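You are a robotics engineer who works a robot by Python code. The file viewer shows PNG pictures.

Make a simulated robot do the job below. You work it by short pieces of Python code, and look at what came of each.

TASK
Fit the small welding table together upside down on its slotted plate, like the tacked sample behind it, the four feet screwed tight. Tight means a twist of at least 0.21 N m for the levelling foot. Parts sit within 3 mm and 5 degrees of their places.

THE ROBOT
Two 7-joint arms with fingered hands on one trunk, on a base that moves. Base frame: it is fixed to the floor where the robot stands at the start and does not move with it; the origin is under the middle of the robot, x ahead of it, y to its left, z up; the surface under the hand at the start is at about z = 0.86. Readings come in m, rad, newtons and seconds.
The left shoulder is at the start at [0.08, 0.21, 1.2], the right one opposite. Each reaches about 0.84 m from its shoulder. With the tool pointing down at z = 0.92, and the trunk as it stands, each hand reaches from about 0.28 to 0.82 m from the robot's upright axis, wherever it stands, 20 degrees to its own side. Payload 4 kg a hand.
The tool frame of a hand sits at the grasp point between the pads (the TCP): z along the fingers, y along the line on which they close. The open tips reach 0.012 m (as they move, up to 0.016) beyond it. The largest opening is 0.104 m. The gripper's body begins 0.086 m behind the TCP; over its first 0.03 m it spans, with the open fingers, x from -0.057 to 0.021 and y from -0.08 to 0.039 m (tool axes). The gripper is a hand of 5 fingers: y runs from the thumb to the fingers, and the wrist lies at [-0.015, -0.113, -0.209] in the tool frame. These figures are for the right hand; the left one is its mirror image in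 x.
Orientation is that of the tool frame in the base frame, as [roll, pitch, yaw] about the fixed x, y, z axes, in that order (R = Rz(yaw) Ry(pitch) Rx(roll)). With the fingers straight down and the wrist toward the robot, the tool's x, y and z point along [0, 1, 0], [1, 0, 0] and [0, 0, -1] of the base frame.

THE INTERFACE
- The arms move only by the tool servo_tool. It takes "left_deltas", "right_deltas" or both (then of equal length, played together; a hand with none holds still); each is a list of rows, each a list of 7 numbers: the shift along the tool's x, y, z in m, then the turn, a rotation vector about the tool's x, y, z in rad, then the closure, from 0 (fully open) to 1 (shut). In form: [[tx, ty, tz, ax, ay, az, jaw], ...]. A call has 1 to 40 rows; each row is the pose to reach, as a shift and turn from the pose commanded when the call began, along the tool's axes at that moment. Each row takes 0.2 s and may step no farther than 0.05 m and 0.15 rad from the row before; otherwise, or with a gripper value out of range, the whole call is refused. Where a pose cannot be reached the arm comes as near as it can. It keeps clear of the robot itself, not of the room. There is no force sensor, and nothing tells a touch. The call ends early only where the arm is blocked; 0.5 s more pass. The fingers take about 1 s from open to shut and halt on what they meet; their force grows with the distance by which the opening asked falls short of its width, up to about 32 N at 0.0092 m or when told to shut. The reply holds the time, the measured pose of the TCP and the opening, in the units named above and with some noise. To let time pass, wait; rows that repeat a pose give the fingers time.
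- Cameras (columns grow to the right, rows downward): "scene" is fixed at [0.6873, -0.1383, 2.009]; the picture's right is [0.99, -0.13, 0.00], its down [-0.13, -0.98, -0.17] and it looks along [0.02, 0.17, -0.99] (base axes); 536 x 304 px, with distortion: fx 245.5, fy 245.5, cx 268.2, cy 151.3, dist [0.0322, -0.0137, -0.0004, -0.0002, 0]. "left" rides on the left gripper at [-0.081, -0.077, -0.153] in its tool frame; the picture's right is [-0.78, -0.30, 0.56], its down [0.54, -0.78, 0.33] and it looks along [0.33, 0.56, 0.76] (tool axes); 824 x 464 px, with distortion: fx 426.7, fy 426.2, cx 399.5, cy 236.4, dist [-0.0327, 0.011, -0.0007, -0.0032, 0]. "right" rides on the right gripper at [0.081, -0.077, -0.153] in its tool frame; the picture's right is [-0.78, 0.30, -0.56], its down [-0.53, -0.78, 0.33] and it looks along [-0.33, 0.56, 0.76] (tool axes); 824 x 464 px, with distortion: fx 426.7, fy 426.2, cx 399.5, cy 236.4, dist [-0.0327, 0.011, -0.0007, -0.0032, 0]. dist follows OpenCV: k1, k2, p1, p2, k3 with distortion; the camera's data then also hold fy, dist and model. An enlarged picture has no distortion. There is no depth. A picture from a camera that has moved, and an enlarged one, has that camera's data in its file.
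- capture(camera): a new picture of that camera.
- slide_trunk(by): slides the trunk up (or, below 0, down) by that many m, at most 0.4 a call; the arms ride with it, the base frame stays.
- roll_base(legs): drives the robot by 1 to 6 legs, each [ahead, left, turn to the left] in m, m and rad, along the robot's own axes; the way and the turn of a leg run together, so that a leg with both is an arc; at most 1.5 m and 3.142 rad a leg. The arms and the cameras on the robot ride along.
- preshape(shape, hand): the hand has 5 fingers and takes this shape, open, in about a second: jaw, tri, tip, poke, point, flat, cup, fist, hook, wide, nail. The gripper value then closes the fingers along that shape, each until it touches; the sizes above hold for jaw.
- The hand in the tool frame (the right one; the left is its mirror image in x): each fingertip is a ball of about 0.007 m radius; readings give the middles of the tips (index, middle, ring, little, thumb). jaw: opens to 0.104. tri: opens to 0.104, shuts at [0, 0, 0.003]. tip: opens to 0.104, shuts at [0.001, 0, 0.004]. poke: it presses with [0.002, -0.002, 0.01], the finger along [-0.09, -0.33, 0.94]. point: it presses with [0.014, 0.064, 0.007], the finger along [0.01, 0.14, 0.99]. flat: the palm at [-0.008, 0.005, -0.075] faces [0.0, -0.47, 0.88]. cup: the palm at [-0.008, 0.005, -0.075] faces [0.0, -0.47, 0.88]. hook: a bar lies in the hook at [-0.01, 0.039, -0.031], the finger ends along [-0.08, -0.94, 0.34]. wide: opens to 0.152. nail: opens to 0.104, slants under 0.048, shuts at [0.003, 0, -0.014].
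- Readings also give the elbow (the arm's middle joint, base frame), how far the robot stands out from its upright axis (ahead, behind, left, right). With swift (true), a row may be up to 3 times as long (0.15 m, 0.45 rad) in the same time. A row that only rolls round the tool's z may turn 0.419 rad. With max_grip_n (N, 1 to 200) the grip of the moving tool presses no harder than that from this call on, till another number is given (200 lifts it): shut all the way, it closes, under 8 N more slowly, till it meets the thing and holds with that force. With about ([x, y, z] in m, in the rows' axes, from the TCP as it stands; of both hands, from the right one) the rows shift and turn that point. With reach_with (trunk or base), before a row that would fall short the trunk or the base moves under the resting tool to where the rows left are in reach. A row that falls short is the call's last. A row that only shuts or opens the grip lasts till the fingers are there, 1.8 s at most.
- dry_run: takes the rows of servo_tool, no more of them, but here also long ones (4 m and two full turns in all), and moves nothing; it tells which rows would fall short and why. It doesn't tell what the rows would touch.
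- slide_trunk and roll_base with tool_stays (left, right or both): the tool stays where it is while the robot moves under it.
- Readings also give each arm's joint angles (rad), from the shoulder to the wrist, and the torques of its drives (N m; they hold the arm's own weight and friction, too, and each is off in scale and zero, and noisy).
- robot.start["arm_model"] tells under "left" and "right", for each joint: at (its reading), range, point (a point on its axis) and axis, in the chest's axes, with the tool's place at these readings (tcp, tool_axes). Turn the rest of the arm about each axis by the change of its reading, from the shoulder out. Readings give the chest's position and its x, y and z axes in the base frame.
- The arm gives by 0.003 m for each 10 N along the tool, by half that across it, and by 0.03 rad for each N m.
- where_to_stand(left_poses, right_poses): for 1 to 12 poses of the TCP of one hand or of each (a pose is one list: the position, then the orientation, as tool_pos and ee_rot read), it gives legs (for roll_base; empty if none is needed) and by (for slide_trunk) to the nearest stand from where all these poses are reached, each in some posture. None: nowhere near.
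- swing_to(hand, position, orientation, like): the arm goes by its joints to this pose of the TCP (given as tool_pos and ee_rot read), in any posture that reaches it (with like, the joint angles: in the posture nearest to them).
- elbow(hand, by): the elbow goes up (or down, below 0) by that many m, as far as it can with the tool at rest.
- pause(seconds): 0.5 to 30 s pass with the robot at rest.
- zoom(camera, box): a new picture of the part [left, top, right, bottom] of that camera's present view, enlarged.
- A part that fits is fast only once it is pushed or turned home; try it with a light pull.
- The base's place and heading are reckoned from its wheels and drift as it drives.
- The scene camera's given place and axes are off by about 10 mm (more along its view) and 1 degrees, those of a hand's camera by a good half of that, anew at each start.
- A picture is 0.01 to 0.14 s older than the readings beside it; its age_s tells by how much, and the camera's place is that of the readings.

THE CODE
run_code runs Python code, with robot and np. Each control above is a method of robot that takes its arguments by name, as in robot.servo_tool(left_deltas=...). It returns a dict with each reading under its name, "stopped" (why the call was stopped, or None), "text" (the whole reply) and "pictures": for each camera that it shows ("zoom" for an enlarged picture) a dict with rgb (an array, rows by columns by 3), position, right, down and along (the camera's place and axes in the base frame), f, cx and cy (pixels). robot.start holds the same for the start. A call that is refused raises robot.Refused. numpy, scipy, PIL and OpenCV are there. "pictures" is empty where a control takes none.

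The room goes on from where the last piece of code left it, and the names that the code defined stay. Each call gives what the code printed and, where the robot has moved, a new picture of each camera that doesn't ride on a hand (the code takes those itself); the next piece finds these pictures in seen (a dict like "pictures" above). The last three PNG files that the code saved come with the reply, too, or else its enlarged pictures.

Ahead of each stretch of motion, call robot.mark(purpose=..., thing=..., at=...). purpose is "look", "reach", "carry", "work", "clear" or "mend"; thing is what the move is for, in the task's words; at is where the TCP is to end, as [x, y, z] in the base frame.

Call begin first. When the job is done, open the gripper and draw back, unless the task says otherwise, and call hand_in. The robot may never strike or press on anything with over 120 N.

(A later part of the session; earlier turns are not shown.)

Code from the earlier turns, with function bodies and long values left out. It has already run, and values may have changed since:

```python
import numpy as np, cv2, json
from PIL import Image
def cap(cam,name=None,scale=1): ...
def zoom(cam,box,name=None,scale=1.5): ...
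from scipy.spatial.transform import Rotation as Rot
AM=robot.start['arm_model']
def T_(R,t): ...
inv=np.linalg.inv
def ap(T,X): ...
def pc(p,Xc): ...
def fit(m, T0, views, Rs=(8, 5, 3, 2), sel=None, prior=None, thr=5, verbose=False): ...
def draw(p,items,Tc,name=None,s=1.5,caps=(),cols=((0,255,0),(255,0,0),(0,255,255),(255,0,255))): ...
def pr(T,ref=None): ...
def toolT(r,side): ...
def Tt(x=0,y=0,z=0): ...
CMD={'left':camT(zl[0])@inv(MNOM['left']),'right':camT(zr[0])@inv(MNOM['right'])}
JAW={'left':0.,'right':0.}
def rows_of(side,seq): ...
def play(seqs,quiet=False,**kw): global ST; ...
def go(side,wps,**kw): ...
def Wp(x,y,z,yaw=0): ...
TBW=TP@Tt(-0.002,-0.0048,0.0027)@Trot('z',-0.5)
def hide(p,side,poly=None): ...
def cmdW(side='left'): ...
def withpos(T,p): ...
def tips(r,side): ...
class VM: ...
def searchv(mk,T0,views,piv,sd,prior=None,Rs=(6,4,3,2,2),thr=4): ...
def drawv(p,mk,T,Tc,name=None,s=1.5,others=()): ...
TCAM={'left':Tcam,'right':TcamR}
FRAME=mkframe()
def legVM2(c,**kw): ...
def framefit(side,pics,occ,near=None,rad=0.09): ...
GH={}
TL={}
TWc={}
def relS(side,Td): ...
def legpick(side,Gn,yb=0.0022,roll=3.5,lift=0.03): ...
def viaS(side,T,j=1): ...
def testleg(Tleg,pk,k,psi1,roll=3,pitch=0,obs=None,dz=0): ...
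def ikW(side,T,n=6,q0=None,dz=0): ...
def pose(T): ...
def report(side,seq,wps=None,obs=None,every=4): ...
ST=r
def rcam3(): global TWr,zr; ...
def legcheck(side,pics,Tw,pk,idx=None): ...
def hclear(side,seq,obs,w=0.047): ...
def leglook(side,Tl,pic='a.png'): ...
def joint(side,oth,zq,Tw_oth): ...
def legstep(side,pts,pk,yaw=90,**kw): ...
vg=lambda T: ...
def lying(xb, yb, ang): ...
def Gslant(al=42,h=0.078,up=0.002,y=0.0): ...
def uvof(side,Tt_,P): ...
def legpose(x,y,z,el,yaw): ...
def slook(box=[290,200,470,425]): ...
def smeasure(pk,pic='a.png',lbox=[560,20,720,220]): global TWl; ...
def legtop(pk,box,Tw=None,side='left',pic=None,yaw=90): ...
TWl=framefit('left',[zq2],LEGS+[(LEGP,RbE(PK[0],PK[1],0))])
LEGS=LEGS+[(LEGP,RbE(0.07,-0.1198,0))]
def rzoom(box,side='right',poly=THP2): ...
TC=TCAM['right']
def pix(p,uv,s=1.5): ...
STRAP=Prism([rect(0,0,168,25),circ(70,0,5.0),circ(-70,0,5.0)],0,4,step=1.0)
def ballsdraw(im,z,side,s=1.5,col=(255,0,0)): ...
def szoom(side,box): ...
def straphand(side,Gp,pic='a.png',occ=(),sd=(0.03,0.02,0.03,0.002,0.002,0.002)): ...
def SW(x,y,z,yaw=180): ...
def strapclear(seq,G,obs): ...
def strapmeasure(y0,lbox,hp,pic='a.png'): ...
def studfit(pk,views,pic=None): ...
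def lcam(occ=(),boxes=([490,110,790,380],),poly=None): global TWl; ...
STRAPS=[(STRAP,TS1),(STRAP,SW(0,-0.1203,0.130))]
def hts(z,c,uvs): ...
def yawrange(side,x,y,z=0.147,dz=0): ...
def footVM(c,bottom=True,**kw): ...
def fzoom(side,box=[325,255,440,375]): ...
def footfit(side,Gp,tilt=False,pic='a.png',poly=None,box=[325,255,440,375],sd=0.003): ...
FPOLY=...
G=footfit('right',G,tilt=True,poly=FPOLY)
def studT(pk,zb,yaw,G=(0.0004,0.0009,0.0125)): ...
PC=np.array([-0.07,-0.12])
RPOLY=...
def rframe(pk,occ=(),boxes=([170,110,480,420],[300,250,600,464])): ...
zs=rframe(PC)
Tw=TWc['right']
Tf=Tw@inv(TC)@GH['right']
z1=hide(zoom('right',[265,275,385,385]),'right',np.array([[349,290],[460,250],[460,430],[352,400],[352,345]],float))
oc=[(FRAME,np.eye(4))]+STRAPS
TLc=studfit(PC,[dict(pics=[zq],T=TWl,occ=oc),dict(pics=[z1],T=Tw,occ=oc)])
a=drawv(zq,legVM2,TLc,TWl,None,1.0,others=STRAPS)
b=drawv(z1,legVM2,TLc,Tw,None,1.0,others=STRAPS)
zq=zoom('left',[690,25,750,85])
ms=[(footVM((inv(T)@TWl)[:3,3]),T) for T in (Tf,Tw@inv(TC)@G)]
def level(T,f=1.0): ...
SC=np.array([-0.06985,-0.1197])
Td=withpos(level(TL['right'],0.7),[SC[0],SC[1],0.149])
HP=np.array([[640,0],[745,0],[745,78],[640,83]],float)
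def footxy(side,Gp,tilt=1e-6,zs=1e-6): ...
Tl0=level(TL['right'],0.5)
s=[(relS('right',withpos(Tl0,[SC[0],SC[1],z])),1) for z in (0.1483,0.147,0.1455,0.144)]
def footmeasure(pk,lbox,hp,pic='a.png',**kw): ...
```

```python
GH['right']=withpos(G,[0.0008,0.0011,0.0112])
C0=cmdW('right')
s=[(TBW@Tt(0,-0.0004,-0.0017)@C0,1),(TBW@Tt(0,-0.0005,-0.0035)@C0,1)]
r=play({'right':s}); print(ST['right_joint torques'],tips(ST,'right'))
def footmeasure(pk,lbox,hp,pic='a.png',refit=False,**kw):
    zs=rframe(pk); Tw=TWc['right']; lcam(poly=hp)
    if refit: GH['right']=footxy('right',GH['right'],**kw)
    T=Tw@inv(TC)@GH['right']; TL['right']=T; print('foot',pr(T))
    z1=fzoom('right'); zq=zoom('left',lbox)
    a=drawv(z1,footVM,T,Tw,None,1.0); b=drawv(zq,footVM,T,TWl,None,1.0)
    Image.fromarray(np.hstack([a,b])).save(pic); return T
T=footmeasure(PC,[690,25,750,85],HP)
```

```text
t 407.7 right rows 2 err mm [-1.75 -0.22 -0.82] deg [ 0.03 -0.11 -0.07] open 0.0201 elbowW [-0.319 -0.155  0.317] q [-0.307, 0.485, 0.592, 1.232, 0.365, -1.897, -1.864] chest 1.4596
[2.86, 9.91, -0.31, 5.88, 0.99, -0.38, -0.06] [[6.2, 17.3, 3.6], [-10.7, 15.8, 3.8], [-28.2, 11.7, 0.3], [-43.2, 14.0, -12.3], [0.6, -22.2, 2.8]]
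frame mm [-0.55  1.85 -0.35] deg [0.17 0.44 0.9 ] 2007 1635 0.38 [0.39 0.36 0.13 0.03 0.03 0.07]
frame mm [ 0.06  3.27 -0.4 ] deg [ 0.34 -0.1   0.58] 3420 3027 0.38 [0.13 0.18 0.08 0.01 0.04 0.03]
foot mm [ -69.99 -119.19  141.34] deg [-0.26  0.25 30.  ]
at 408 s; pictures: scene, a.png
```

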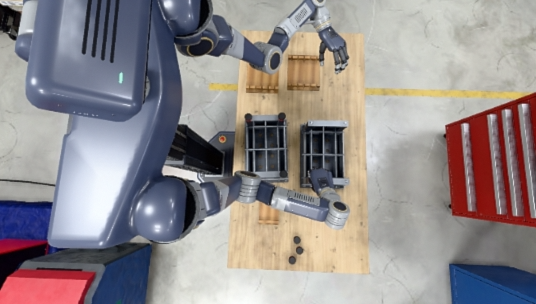

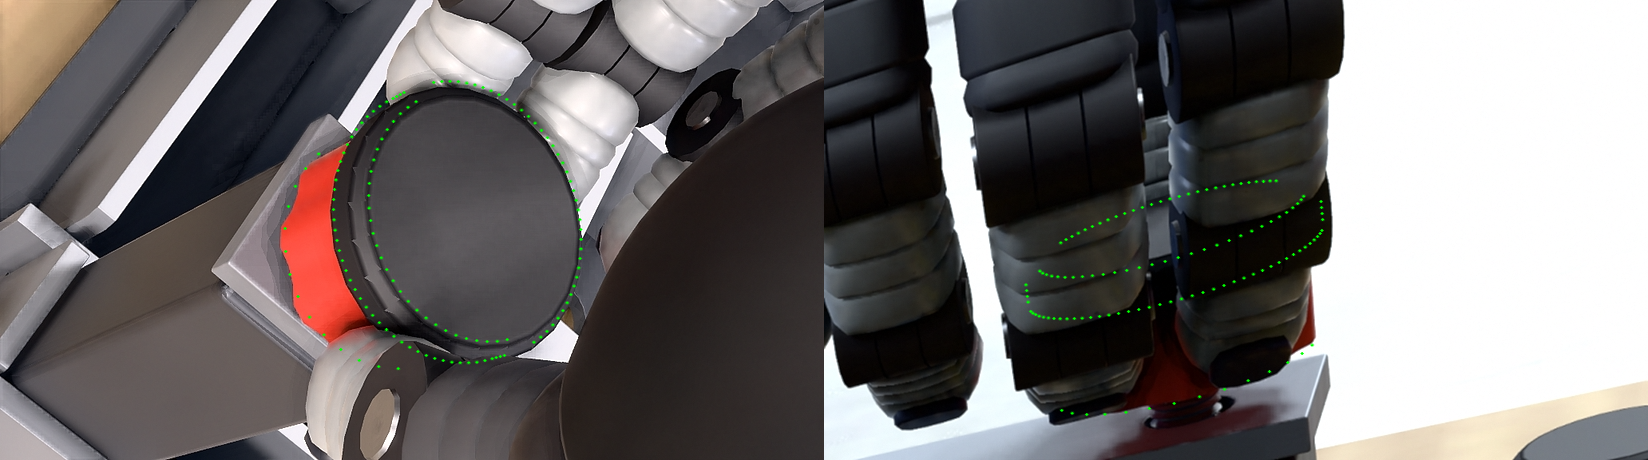

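```python
C0=cmdW('right')
s=[(TBW@Tt(0,-0.0002,-0.002)@C0,1),(TBW@Tt(0,-0.0003,-0.004)@C0,1)]
r=play({'right':s}); print(ST['right_joint torques'],tips(ST,'right'))
HP=np.array([[640,0],[745,0],[745,84],[640,89]],float)
T=footmeasure(PC,[690,35,750,95],HP)
```

```text
t 408.6 right rows 2 err mm [-1.29  0.81 -2.19] deg [ 0.03 -0.22 -0.07] open 0.0215 elbowW [-0.319 -0.155  0.317] q [-0.305, 0.483, 0.59, 1.227, 0.367, -1.892, -1.869] chest 1.4596
[2.91, 9.0, -0.26, 5.0, 0.72, -0.22, -0.11] [[6.2, 17.3, 3.6], [-11.4, 15.3, 3.6], [-28.2, 11.7, 0.3], [-43.2, 14.0, -12.3], [-0.5, -21.2, 3.3]]
frame mm [-0.39  1.97 -1.23] deg [0.03 0.4  0.95] 1959 1601 0.39 [0.44 0.37 0.14 0.03 0.04 0.07]
frame mm [ 0.28  3.3  -0.47] deg [ 0.34 -0.09  0.59] 3424 3038 0.4 [0.13 0.19 0.08 0.01 0.04 0.03]
foot mm [ -70.26 -119.56  139.33] deg [-0.23  0.11 30.  ]
at 409 s; pictures: scene, a.png
```

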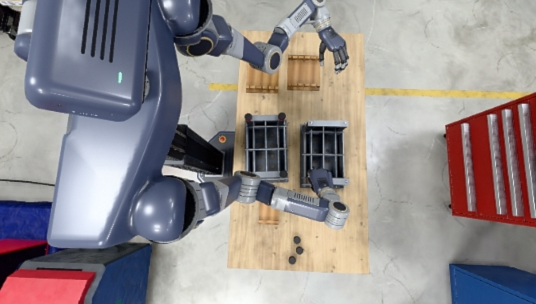

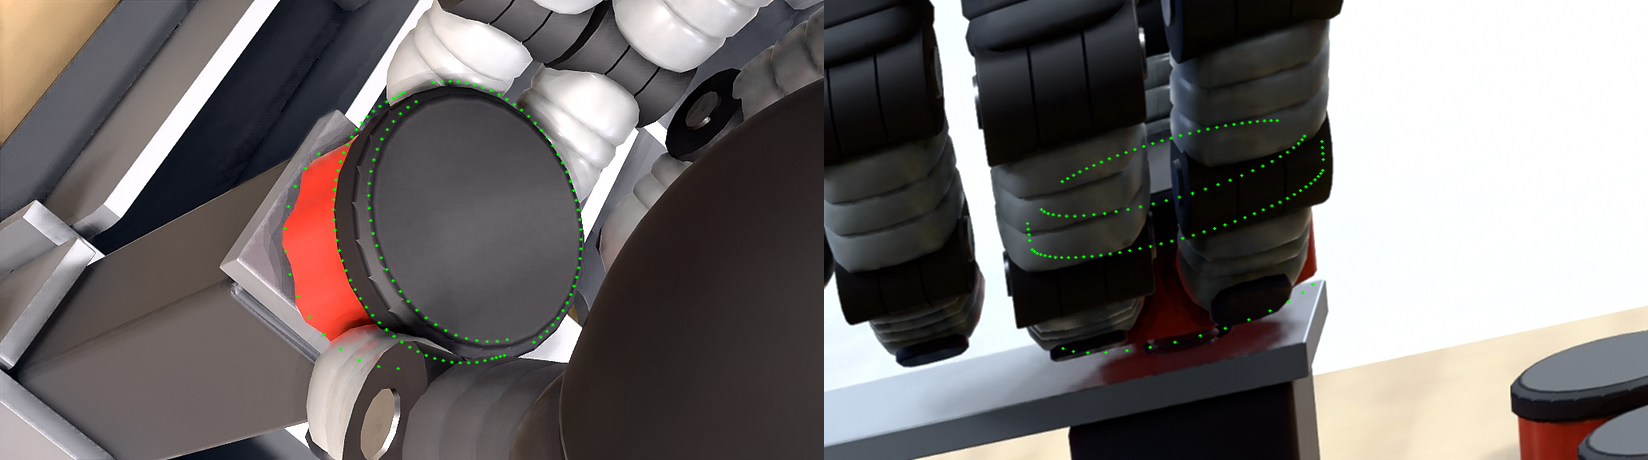

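```python
gT=np.array([0.0005,-0.001,0.0])
def yawof(T): return np.degrees(np.arctan2(T[1,1],T[0,1]))
def actW(side): return inv(TBW)@toolT(ST,side)
def spinseq(side,P,y1,z1,jaw,wmax=0.2,acc=0.07,g=None,C0=None,nb=4,y0=None):
    g=gT if g is None else g
    C0=inv(TBW)@(CMD[side] if C0 is None else C0); y0=yawof(C0) if y0 is None else y0; z0=C0[2,3]; A=abs(np.radians(y1-y0)); n=1
    while True:
        k=np.arange(n); st=np.minimum(np.minimum((k+0.7)*acc,(n-k-0.3)*acc),wmax)
        if st.sum()>=A: break
        n+=1
    f=np.cumsum(st)/st.sum(); nom=lambda u: Wp(P[0],P[1],z0+(z1-z0)*u,y0+(y1-y0)*u)@Tt(*(-g))
    N0=nom(0); dp=C0[:3,3]-N0[:3,3]; dr=Rot.from_matrix(C0[:3,:3]@N0[:3,:3].T).as_rotvec(); out=[]
    for i,u in enumerate(f):
        b=max(0,1-(i+1)/nb); N=nom(u); out.append((TBW@T_(Rot.from_rotvec(dr*b).as_matrix()@N[:3,:3],N[:3,3]+dp*b),jaw))
    return out
print(pr(cmdW('right')),pr(actW('right')),yawof(cmdW('right')))
Pa=ap(actW('right'),gT+[0,0,0.006]); Pc_=ap(cmdW('right'),gT+[0,0,0.006]); print(Pa,Pc_)
PS=(Pa[:2]*0.7+Pc_[:2]*0.3)
sR=spinseq('right',PS,-85,cmdW('right')[2,3]-0.0006,1,wmax=0.145); print(len(sR))
print(robot.dry_run(right_deltas=rows_of('right',sR))['text'][:40])
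robot.mark(purpose='work',thing='levelling foot',at=[float(x) for x in sR[-1][0][:3,3]])
r=play({'right':sR}); print(ST['right_joint torques'],tips(ST,'right'))
pR=cap('right','a.png',1.5); zq=zoom('left',[690,35,750,95],'b.png')
```

```text
mm [ -68.21 -119.76  148.42] deg [ 178.91   -0.97 -169.2 ] mm [ -67.05 -118.76  150.6 ] deg [ 178.93   -0.74 -169.14] 100.77812742686656
[-0.0675 -0.1197  0.1446] [-0.0686 -0.1207  0.1424]
25
right hand would fall short: row 24, 25 
t 413.9 right rows 25 err mm [ 2.19  0.22 -1.68] deg [-0.55  0.29  0.07] open 0.0219 elbowW [-0.375 -0.11   0.314] q [-0.911, 0.438, 0.583, 1.288, -0.881, -1.801, 1.744] chest 1.4592
[3.06, 7.85, -0.21, 5.19, -0.33, -0.23, -0.01] [[6.6, 16.9, 3.2], [-11.4, 15.3, 3.6], [-28.2, 11.7, 0.3], [-43.2, 14.0, -12.3], [-0.7, -20.2, 3.1]]
at 414 s; pictures: scene, a.png, b.png
```

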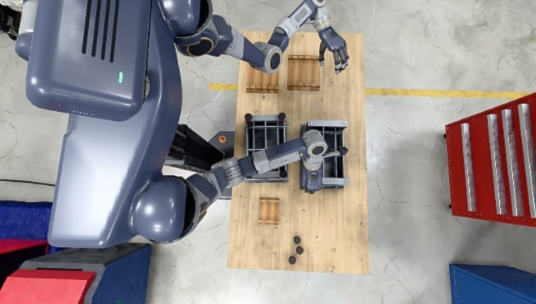

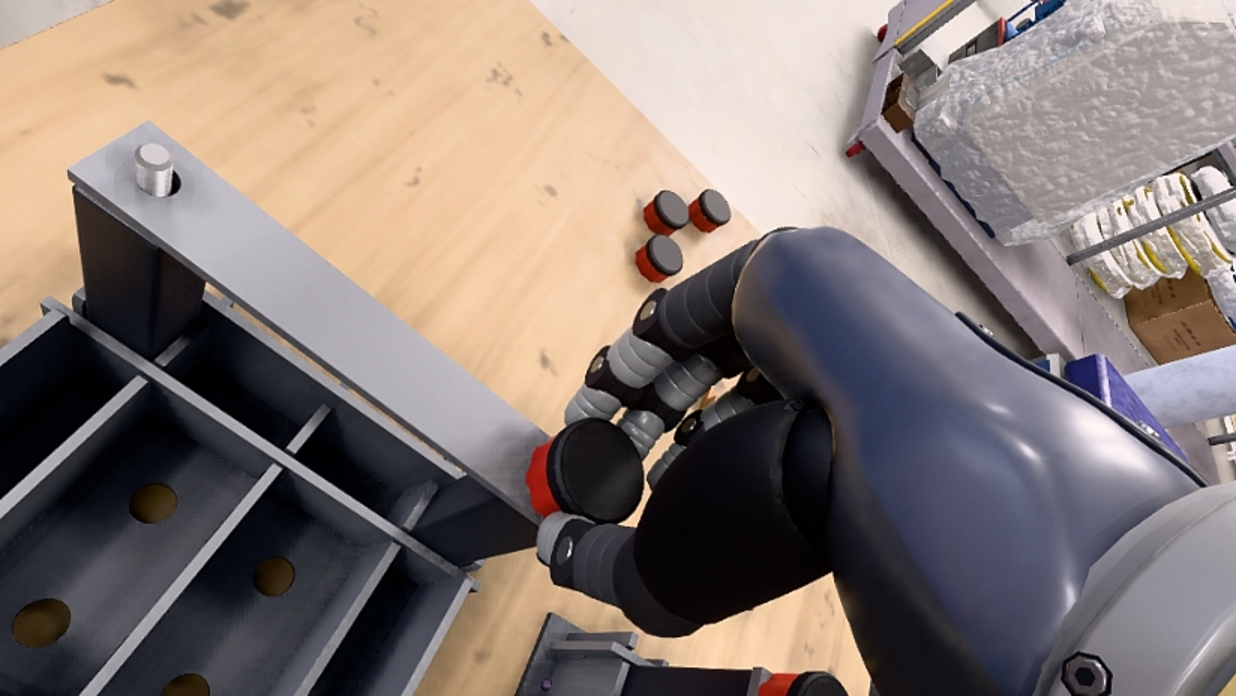

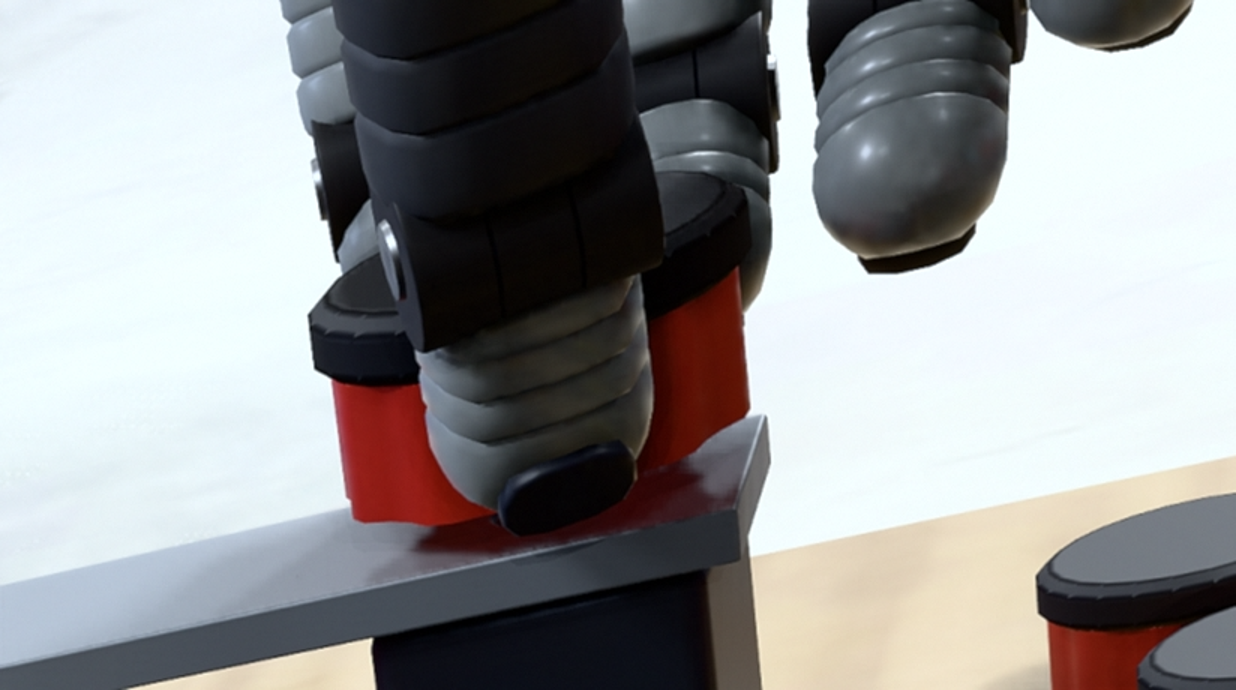

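```python
HP=np.array([[640,0],[760,0],[760,84],[640,89]],float)
zs=rframe(PC,boxes=([0,150,400,464],)); Tw=TWc['right']; lcam(poly=HP)
print('hand by vision',pr(Tw@inv(TC)),'cmd',pr(cmdW('right')),'act',pr(actW('right')))
def zmask(z,polys,s=1.5):
    m=np.zeros(z['rgb'].shape[:2],np.uint8)
    for p in polys: cv2.fillPoly(m,[np.round(np.array(p)/s).astype(np.int32)],1)
    z['hide']=m; return z
zq=zmask(zq,[[(330,0),(660,0),(670,270),(660,400),(645,490),(560,545),(490,545),(420,450),(410,350),(375,280)]])
z1=hide(fzoom('right'),'right',FPOLY)
T0=Tw@inv(TC)@GH['right']; print('own',pr(T0))
T,info=searchv(footVM,level(T0),[dict(pics=[zq],T=TWl),dict(pics=[z1],T=Tw)],[0,0,0.01],(0.005,0.005,1e-6,0.001,0.001,0.001),prior=np.array([0.01,0.01,1e-6,1,1,1]),Rs=(8,5,3,2)); print(pr(T),info)
a=drawv(z1,footVM,T,Tw,None,1.0); b=drawv(zq,footVM,T,TWl,None,1.0,others=STRAPS+LEGS)
Image.fromarray(np.hstack([a,b])).save('a.png'); print('in hand',pr(TC@inv(Tw)@T))
```

```text
frame mm [ 6.12 -2.76 -0.97] deg [ 0.29 -0.37 -0.89] 964 908 0.35 [1.99 0.68 0.17 0.02 0.07 0.15]
frame mm [-0.1   3.23 -0.24] deg [ 0.35 -0.12  0.59] 3436 3039 0.41 [0.14 0.2  0.08 0.02 0.04 0.03]
hand by vision mm [ -69.11 -118.15  150.89] deg [179.32  -0.     5.8 ] cmd mm [ -68.22 -121.08  147.82] deg [180.   0.   5.] act mm [ -66.02 -121.11  149.5 ] deg [179.45  -0.29   4.93]
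own mm [ -68.19 -119.29  139.7 ] deg [  -0.63   -0.16 -154.2 ]
mm [ -69.75 -119.53  139.87] deg [   0.69   -1.52 -154.21] {'n': 123, 'inl': 102, 'sg': 0.56, 'sd': array([2.16, 1.53, 0.03, 0.04, 0.04, 0.04])}
in hand mm [-0.78  1.18 11.03] deg [-179.95    1.29  160.  ]
at 414 s; pictures: a.png
```

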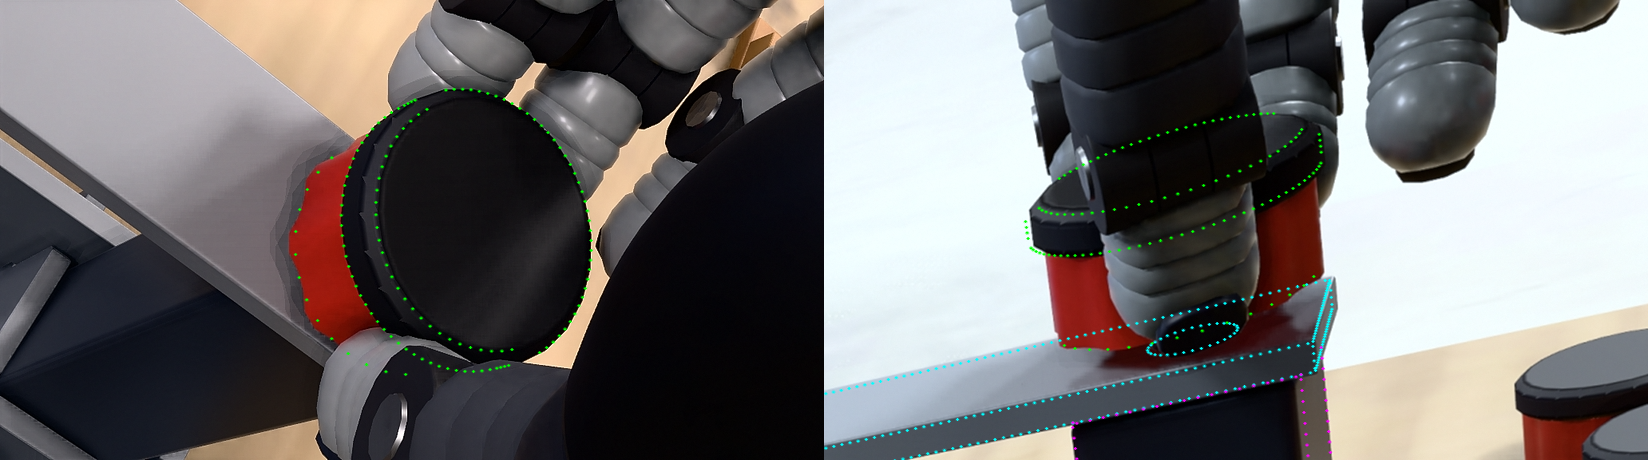

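```python
def rollseq(P,y0,y1,z0,z1,jaw,wmax=0.3,acc=0.1,C0=None):
    A=abs(np.radians(y1-y0)); n=2
    while True:
        k=np.arange(n); st=np.minimum(np.minimum((k+0.7)*acc,(n-k-0.3)*acc),wmax)
        if st.sum()>=A: break
        n+=1
    f=np.cumsum(st)/st.sum()
    return [(TBW@Wp(P[0],P[1],z1,y0+(y1-y0)*u),jaw) for u in f]
PS=np.array([-0.0687,-0.1207])
r=play({'right':[(CMD['right'],0.56)]},quiet=True); t0=r['time']
def footz(pk,lbox,z0,polys=(),pic='a.png',hp=None,tilt=0.02):
    lcam(poly=hp); zq=zmask(zoom('left',lbox),polys)
    T,info=searchv(footVM,Tt(pk[0],pk[1],z0),[dict(pics=[zq],T=TWl)],[0,0,0.01],(0.01,0.01,1e-6,0.001,1e-5,0.001),prior=np.array([tilt,tilt,1e-6,1,1e-6,1]),Rs=(8,5,3,2)); print('foot',pr(T),info['n'],info['inl'],info['sg'])
    if pic: drawv(zq,footVM,T,TWl,pic,1.5,others=STRAPS)
    return T
T=footz(SC,[690,35,750,95],0.1399,[[(300,0),(660,0),(670,270),(660,400),(645,520),(560,580),(450,580),(400,450),(380,350),(340,280)]],hp=HP)
sB=rollseq(PS,-85,102,0,0.1495,0.56,wmax=0.36,acc=0.13); print(len(sB),[round(yawof(inv(TBW)@T)) for T,j in sB])
r=play({'right':sB}); print(r['time']-t0)
zs=rframe(PC); Tw=TWc['right']; print('hand by vision',pr(Tw@inv(TC)),'act',pr(actW('right')))
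G=footfit('right',TC@inv(Tw)@Tt(SC[0],SC[1],0.1399),tilt=True,poly=np.array([[345,352],[380,346],[430,350],[440,430],[345,420]],float),pic='b.png'); print(pr(Tw@inv(TC)@G)); zq=zoom('left',[690,35,750,95],'c.png')
```

```text
frame mm [ 0.04  3.34 -0.54] deg [ 0.34 -0.09  0.59] 3381 3003 0.4 [0.14 0.19 0.08 0.01 0.04 0.03]
foot mm [ -69.72 -119.7   139.92] deg [-2.95 -1.17  0.03] 50 36 0.85
12 [-80, -68, -49, -30, -11, 8, 28, 47, 66, 85, 97, 102]
t 417.9 right rows 12 err mm [-1.27 -0.12 -0.6 ] deg [-0.21 -0.4   0.28] open 0.0456 elbowW [-0.323 -0.154  0.321] q [-0.328, 0.475, 0.614, 1.248, 0.347, -1.89, -1.899] chest 1.4607
2.6999999999999886
frame mm [-2.48  2.47 -1.06] deg [-0.05  0.46  1.7 ] 1904 1504 0.37 [0.32 0.36 0.13 0.03 0.03 0.08]
hand by vision mm [ -69.45 -122.83  149.58] deg [ 179.91    0.79 -169.95] act mm [ -67.44 -120.55  150.1 ] deg [ 179.79    0.4  -168.28]
foot in hand mm [ 0.09  3.51 10.99] deg [-179.44   -0.2  -169.95] 131 114 0.41 [1.54 1.71 0.02 0.05 0.07 0.08]
mm [ -70.01 -119.35  138.59] deg [ 0.79 -0.56 -0.  ]
at 418 s; pictures: scene, a.png, b.png, c.png
```

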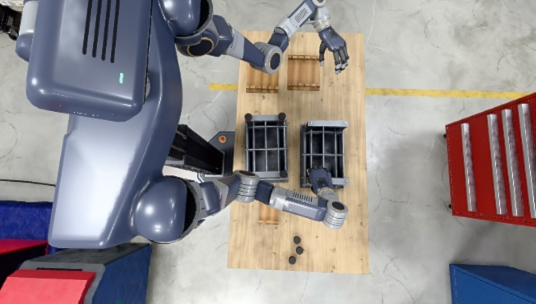

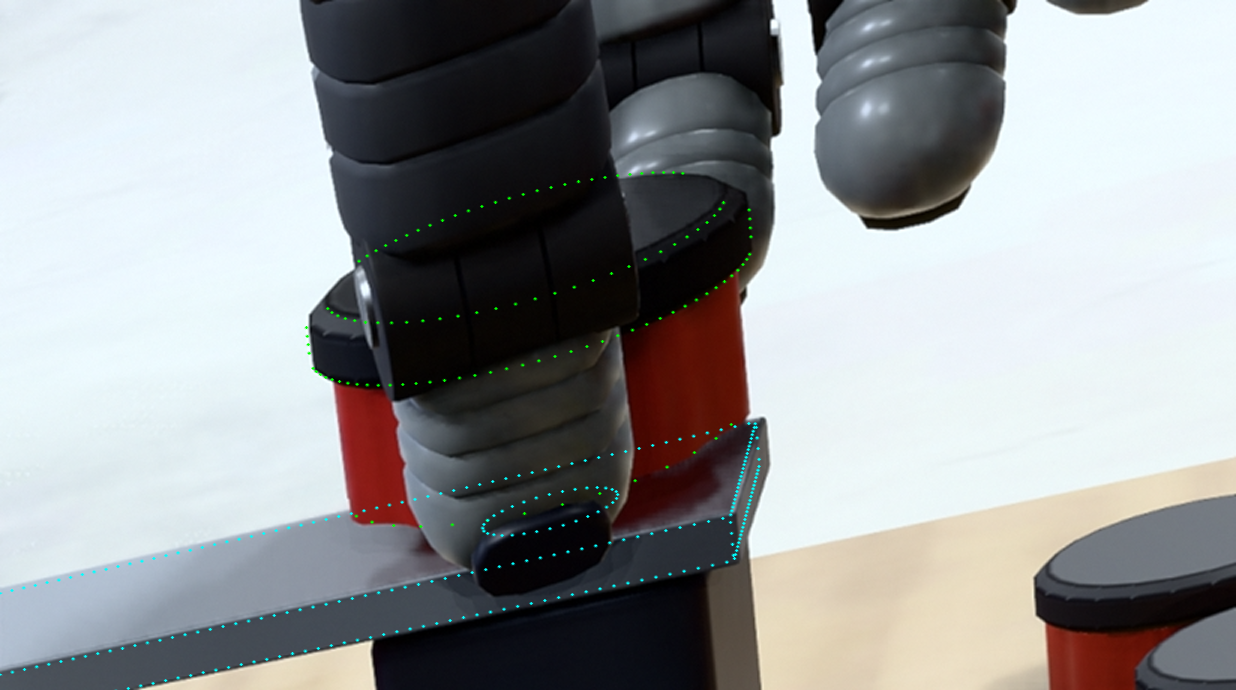

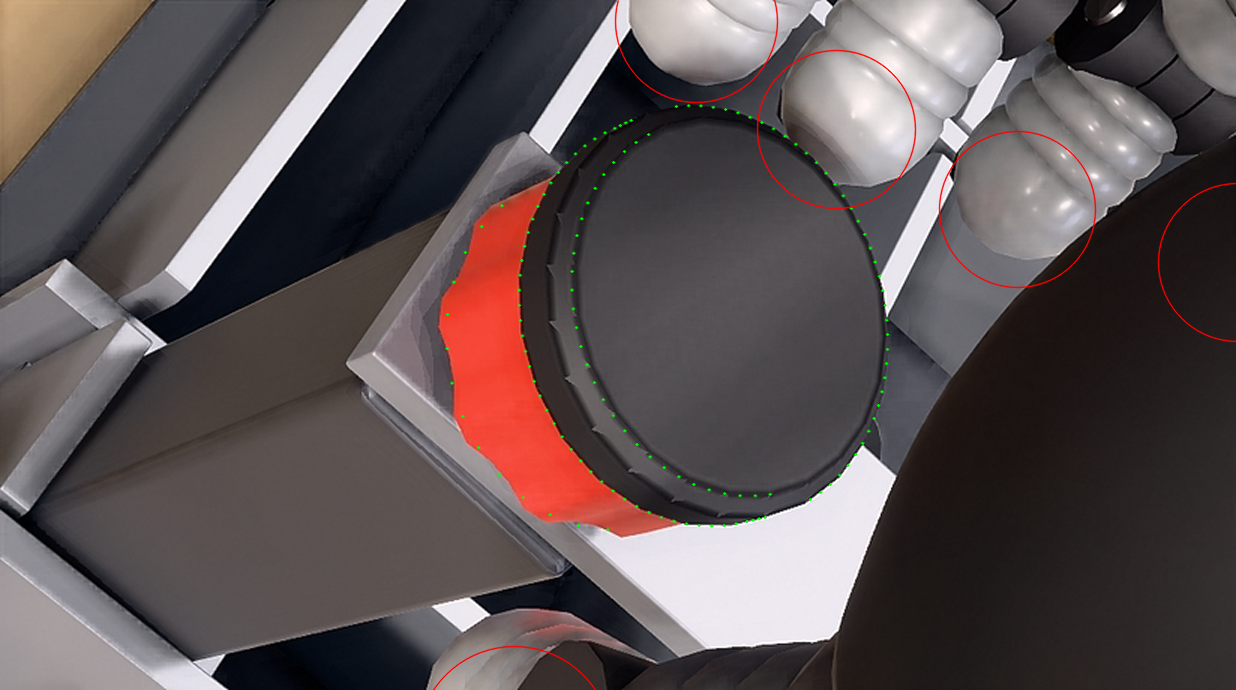

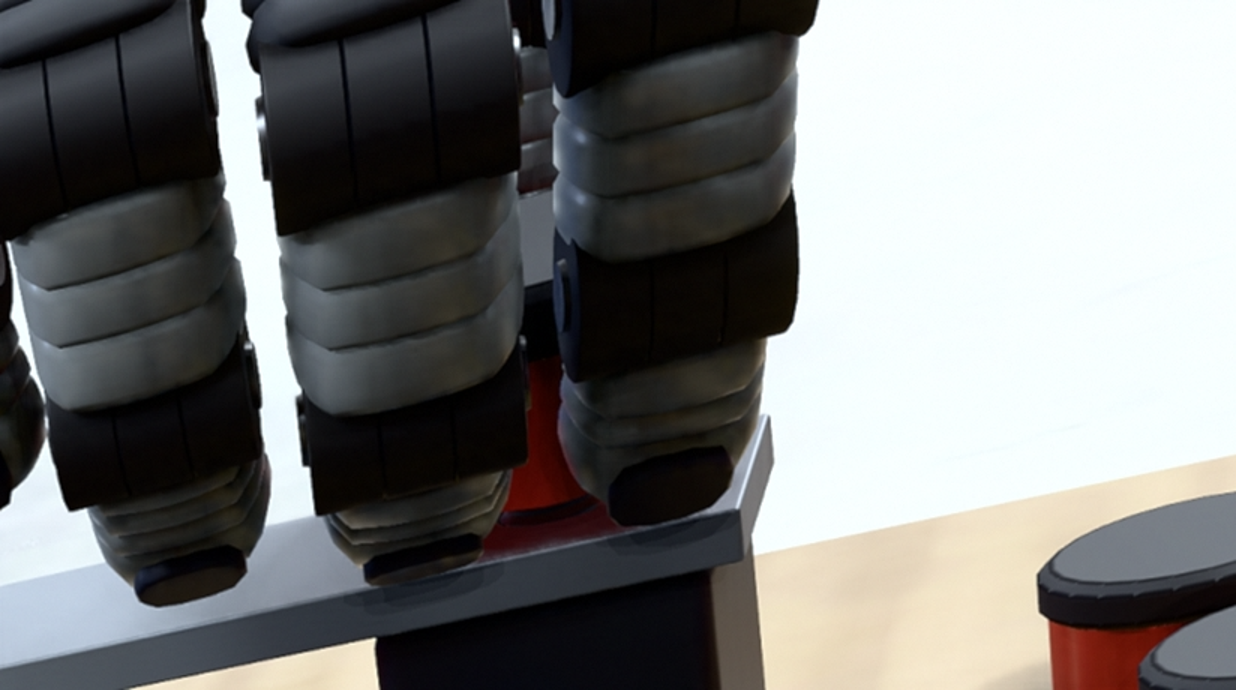

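```python
t0=ST['time']
r=play({'right':[(CMD['right'],1)]},quiet=True); print(r['time']-t0,tips(r,'right'))
sF=rollseq(PS,102,-95,0,0.1472,1,wmax=0.26,acc=0.1); print(len(sF),[round(yawof(inv(TBW)@T)) for T,j in sF])
r=play({'right':sF}); print(r['time']-t0,ST['right_joint torques'],tips(r,'right'))
zq=zoom('left',[690,35,750,95],'c.png')
T=footz(SC,[690,35,750,95],0.1393,[[(300,0),(700,0),(700,270),(690,400),(680,520),(560,580),(450,580),(420,450),(400,350),(360,280)]],hp=HP)
z1=fzoom('right'); Image.fromarray(np.asarray(z1['rgb']).astype(np.uint8)).save('b.png')
```

```text
1.5 [[5.2, 20.4, 4.4], [-11.8, 18.0, 4.3], [-28.2, 14.3, 0.5], [-43.4, 15.6, -11.9], [0.6, -18.5, 2.7]]
16 [98, 89, 75, 60, 46, 32, 18, 3, -11, -25, -39, -53, -68, -82, -91, -95]
t 423.1 right rows 16 err mm [ 0.07 -0.77 -2.1 ] deg [ 0.03  0.57 -0.3 ] open 0.0223 elbowW [-0.363 -0.097  0.322] q [-0.895, 0.503, 0.627, 1.216, -0.902, -1.852, 1.871] chest 1.4591
5.2000000000000455 [3.37, 8.17, 0.08, 4.65, -0.43, -0.47, -0.01] [[5.2, 20.4, 4.4], [-10.1, 17.6, 3.4], [-28.2, 14.3, 0.5], [-43.4, 15.6, -11.9], [0.1, -18.3, 3.2]]
frame mm [-0.06  3.22 -0.24] deg [ 0.31 -0.12  0.59] 3388 3005 0.44 [0.17 0.22 0.09 0.02 0.05 0.03]
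foot mm [ -70.6  -119.7   139.69] deg [-2.67  0.33 -0.01] 40 29 0.69
at 423 s; pictures: scene, c.png, a.png, b.png
```

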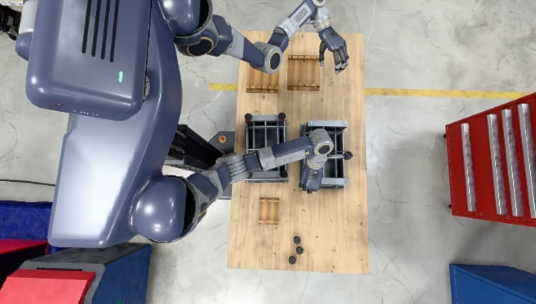

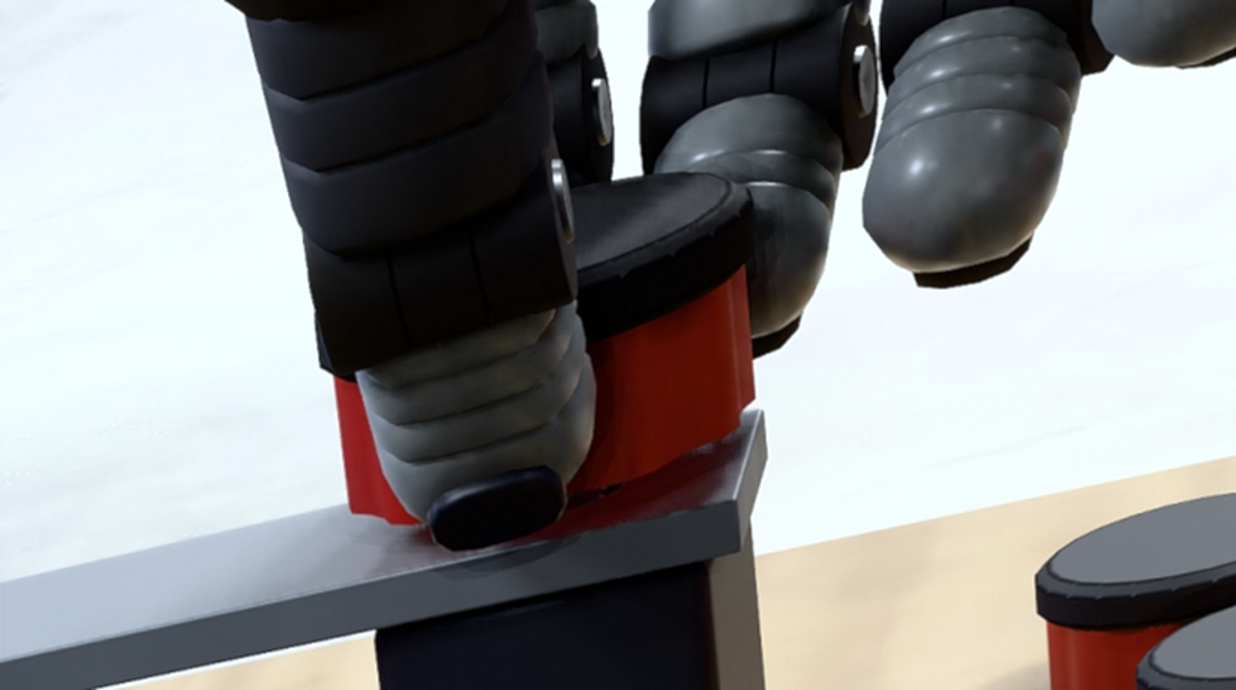

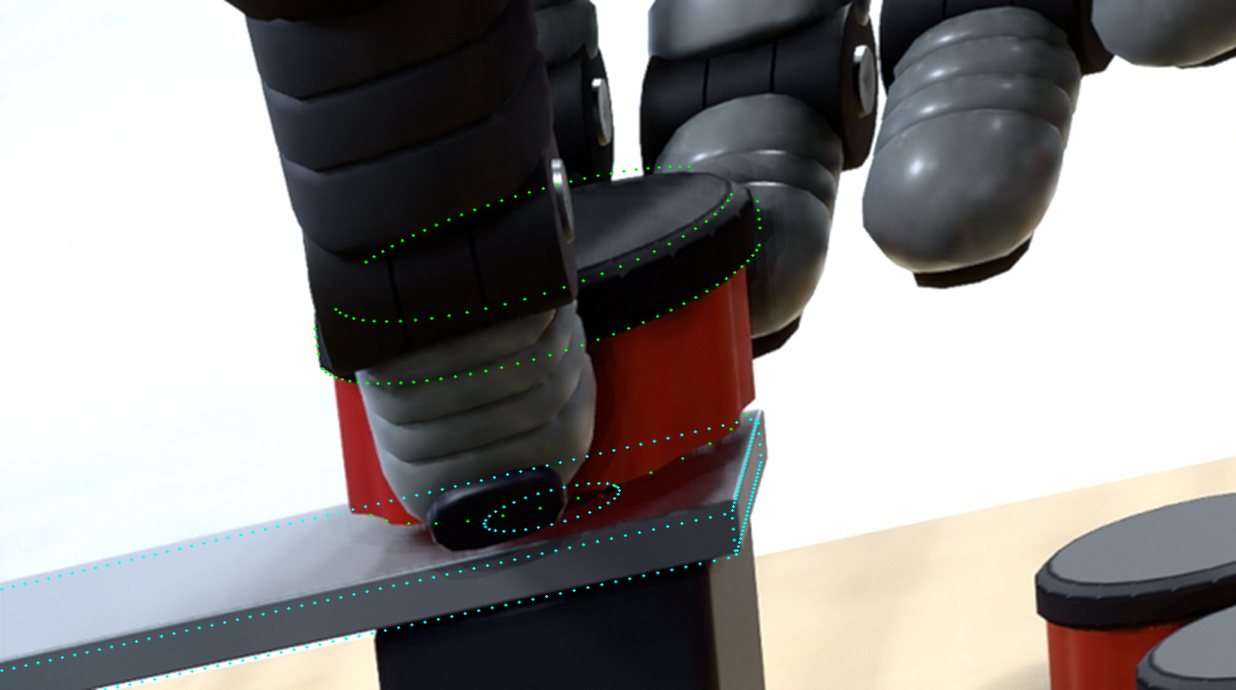

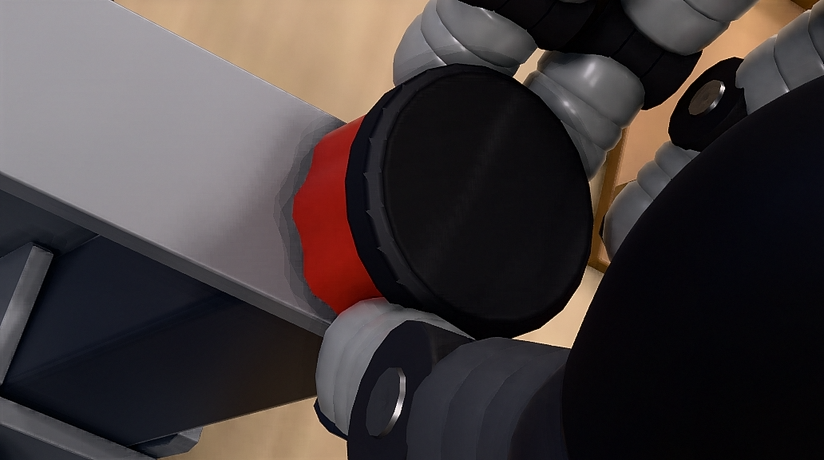

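```python
m=AM['right']; print({k:(np.round(v,3).tolist() if k in('tcp','tool_axes') else None) for k,v in m.items()}, np.round(m['point'][-1],3), np.round(m['axis'][-1],3))
Rt=np.array(m['tool_axes']).T; print('q7 axis in tool',np.round(Rt.T@np.array(m['axis'][-1]),3),'point',np.round(Rt.T@(np.array(m['point'][-1])-m['tcp']),3))
def lobephase(side,G,z=None,N=10,pic=None):
    z=fzoom(side) if z is None else z; im=np.asarray(z['rgb']).astype(float); Tco=inv(TCAM[side])@G; c=inv(Tco)[:3,3]; a0=np.arctan2(c[1],c[0])
    red=(im[...,0]-1.0*np.maximum(im[...,1],im[...,2]))/(im.sum(2)+30)
    sg=1 if side=='right' else -1
    A=a0+np.radians(np.arange(-62,62,1.5)); rs=np.arange(0.0115,0.018,0.00005); out=[]
    for a in A:
        u=pc(z,ap(Tco,np.c_[rs*np.cos(a),rs*np.sin(a),0*rs])); v=cv2.remap(red.astype(np.float32),u[:,0].astype(np.float32)[None],u[:,1].astype(np.float32)[None],cv2.INTER_LINEAR)[0]
        if v[:10].mean()<0.2: continue
        k=np.nonzero(v<0.6*v[:10].mean())[0]
        if len(k): out.append((a,rs[k[0]]))
    if len(out)<20: return None
    a,rr=np.array(out).T; M=np.c_[np.ones(len(a)),np.cos(a),np.sin(a),np.cos(N*a),np.sin(N*a)]; x=np.linalg.lstsq(M,rr,rcond=None)[0]
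    ph=np.arctan2(x[4],x[3])/N; v=G[:3,:3]@[np.cos(ph),np.sin(ph),0]
    return round(np.degrees(np.arctan2(v[1],v[0]))%(360/N),1),round(np.hypot(x[3],x[4])*1e3,2),round(np.std(rr-M@x)*1e3,2),len(a)
G=footfit('right',G,tilt=False,poly=FPOLY,pic='a.png')
for N in (8,9,10,12): print(N,lobephase('right',G,N=N))
def dryroll(side,angs):
    d=robot.dry_run(**{side+'_deltas':[[0,0,0,0,0,float(np.radians(a)),0.56] for a in angs]}); return d['text'].split(side+' fingertips')[0][:400]
print(dryroll('right',[10,20,25,30,35]));print(dryroll('right',list(range(-20,-200,-20))+[-195,-200,-205,-210,-215,-220,-225]))
```

```text
{'at': None, 'range': None, 'point': None, 'axis': None, 'slides': None, 'tcp': [0.565, -0.172, -0.046], 'tool_axes': [[0.0, 1.0, 0.0], [1.0, 0.0, 0.005], [0.005, 0.0, -1.0]]} [ 0.493 -0.187  0.107] [ 0.606  0.    -0.796]
q7 axis in tool [-0.     0.602  0.799] point [-0.015 -0.071 -0.153]
foot in hand mm [0.9  3.6  9.89] deg [-179.44   -0.2  -169.95] 106 89 0.64 [0.   0.   0.   0.05 0.09 0.14]
8 (np.float64(27.9), np.float64(0.44), np.float64(0.41), 65)
9 (np.float64(20.3), np.float64(0.58), np.float64(0.31), 65)
10 (np.float64(14.7), np.float64(0.57), np.float64(0.3), 65)
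12 (np.float64(8.1), np.float64(0.24), np.float64(0.48), 65)
every row is in reach

every row is in reach
at 423 s; pictures: scene, a.png
```

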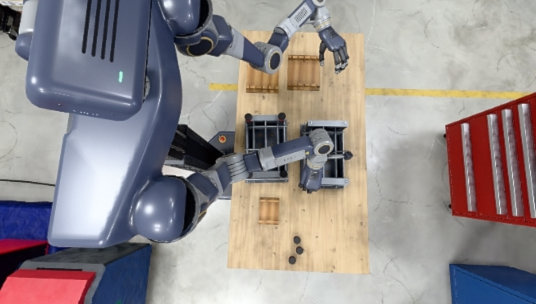

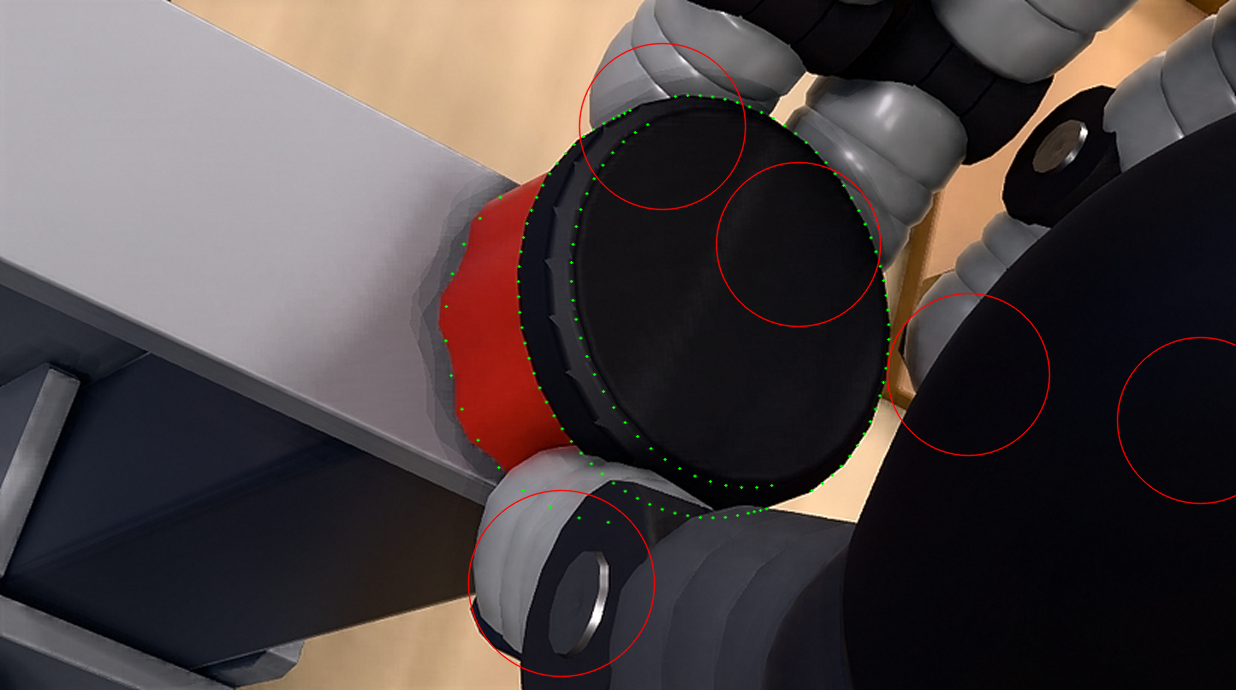

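```python
PS=np.array([-0.0687,-0.1200])
def cycle(side,P,ya,yb,zf,press=0.002,jo=0.56,zoff=0.0100,wf=0.27,force=None):
    y0=yawof(cmdW(side)); z=zf+zoff
    sB=rollseq(P,y0,ya,0,z,jo,wmax=0.37,acc=0.13)
    sB[-1]=(sB[-1][0],0.63); sB[-2]=(sB[-2][0],0.59)
    sF=rollseq(P,ya,yb,0,z-press,1,wmax=wf,acc=0.1)
    s=([(CMD[side],jo)] if JAW[side]>0.9 else [])+sB+[(sB[-1][0],1)]+sF
    t0=ST['time']; kw={} if force is None else dict(max_grip_n=force)
    r=play({side:s},quiet=True,**kw)
    print('rows',len(s),'dt %.1f'%(r['time']-t0),'err',pr(toolT(r,side),CMD[side]),'q',np.round(r[side+'_joint angles'],2),'tau',r[side+'_joint torques'],'tips y',[round(t[1]*1e3,1) for t in r[side+'_fingertips']],r['stopped'])
    return r
def gap(pk,lbox,z0,polys,S0,hp,pic='a.png'):
    lcam(poly=hp); zq=zmask(zoom('left',lbox),polys); zq2=hide(zoom('left',[545,40,760,170] if pk[1]<0 else [450,130,750,290]),'left',hp)
    Ts,i1=fit(STRAP,S0,[dict(pics=[zq2],T=TWl)],Rs=(6,4,3,2),prior=np.array([1e-6,1e-6,1e-2,1e-2,1e-2,1e-6]))
    ys=ap(Ts,[-pk[0],0,0])[1]
    T,info=searchv(footVM,Tt(pk[0],ys,z0),[dict(pics=[zq],T=TWl)],[0,0,0.01],(1e-6,1e-6,1e-6,0.001,1e-6,0.0008),prior=np.array([1e-6,1e-6,1e-6,1,1e-6,1]),Rs=(8,5,3,2))
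    print('strap',pr(Ts),'foot',np.round(T[:3,3]*1e3,2),info['n'],info['inl'],info['sg'])
    if pic: drawv(zq,footVM,T,TWl,pic,1.0,others=[(STRAP,Ts)])
    return T[2,3]
zf_=0.1393
r=cycle('right',PS,116,-112,zf_)
zf_=gap(SC,[690,35,750,95],zf_-0.0007,[[(100,0),(520,0),(540,300),(540,520),(300,560),(280,400)]],STRAPS[1][1],HP); zq=zoom('left',[690,35,750,95],'c.png',1)
G=footfit('right',G,tilt=False,poly=FPOLY,pic='b.png')
```

```text
rows 32 dt 8.7 err mm [ 0.94 -0.28  0.3 ] deg [-0.03  0.17  0.  ] q [-0.85  0.62  0.72  1.07 -0.94 -1.92  2.1 ] tau [3.38, 11.5, -1.64, 5.82, -0.87, -0.54, -0.04] tips y [19.1, 15.4, 14.3, 15.2, -20.0] None
frame mm [-0.07  3.14 -0.38] deg [ 0.3  -0.08  0.55] 3371 3015 0.42 [0.16 0.21 0.09 0.02 0.05 0.03]
strap mm [   1.81 -122.12  130.  ] deg [  0.     0.   179.28] foot [ -69.4  -121.24  138.15] 32 22 0.65
foot in hand mm [2.66 2.24 8.74] deg [-179.44   -0.2  -169.95] 108 84 0.72 [0.   0.   0.   0.06 0.1  0.15]
at 432 s; pictures: scene, a.png, c.png, b.png
```

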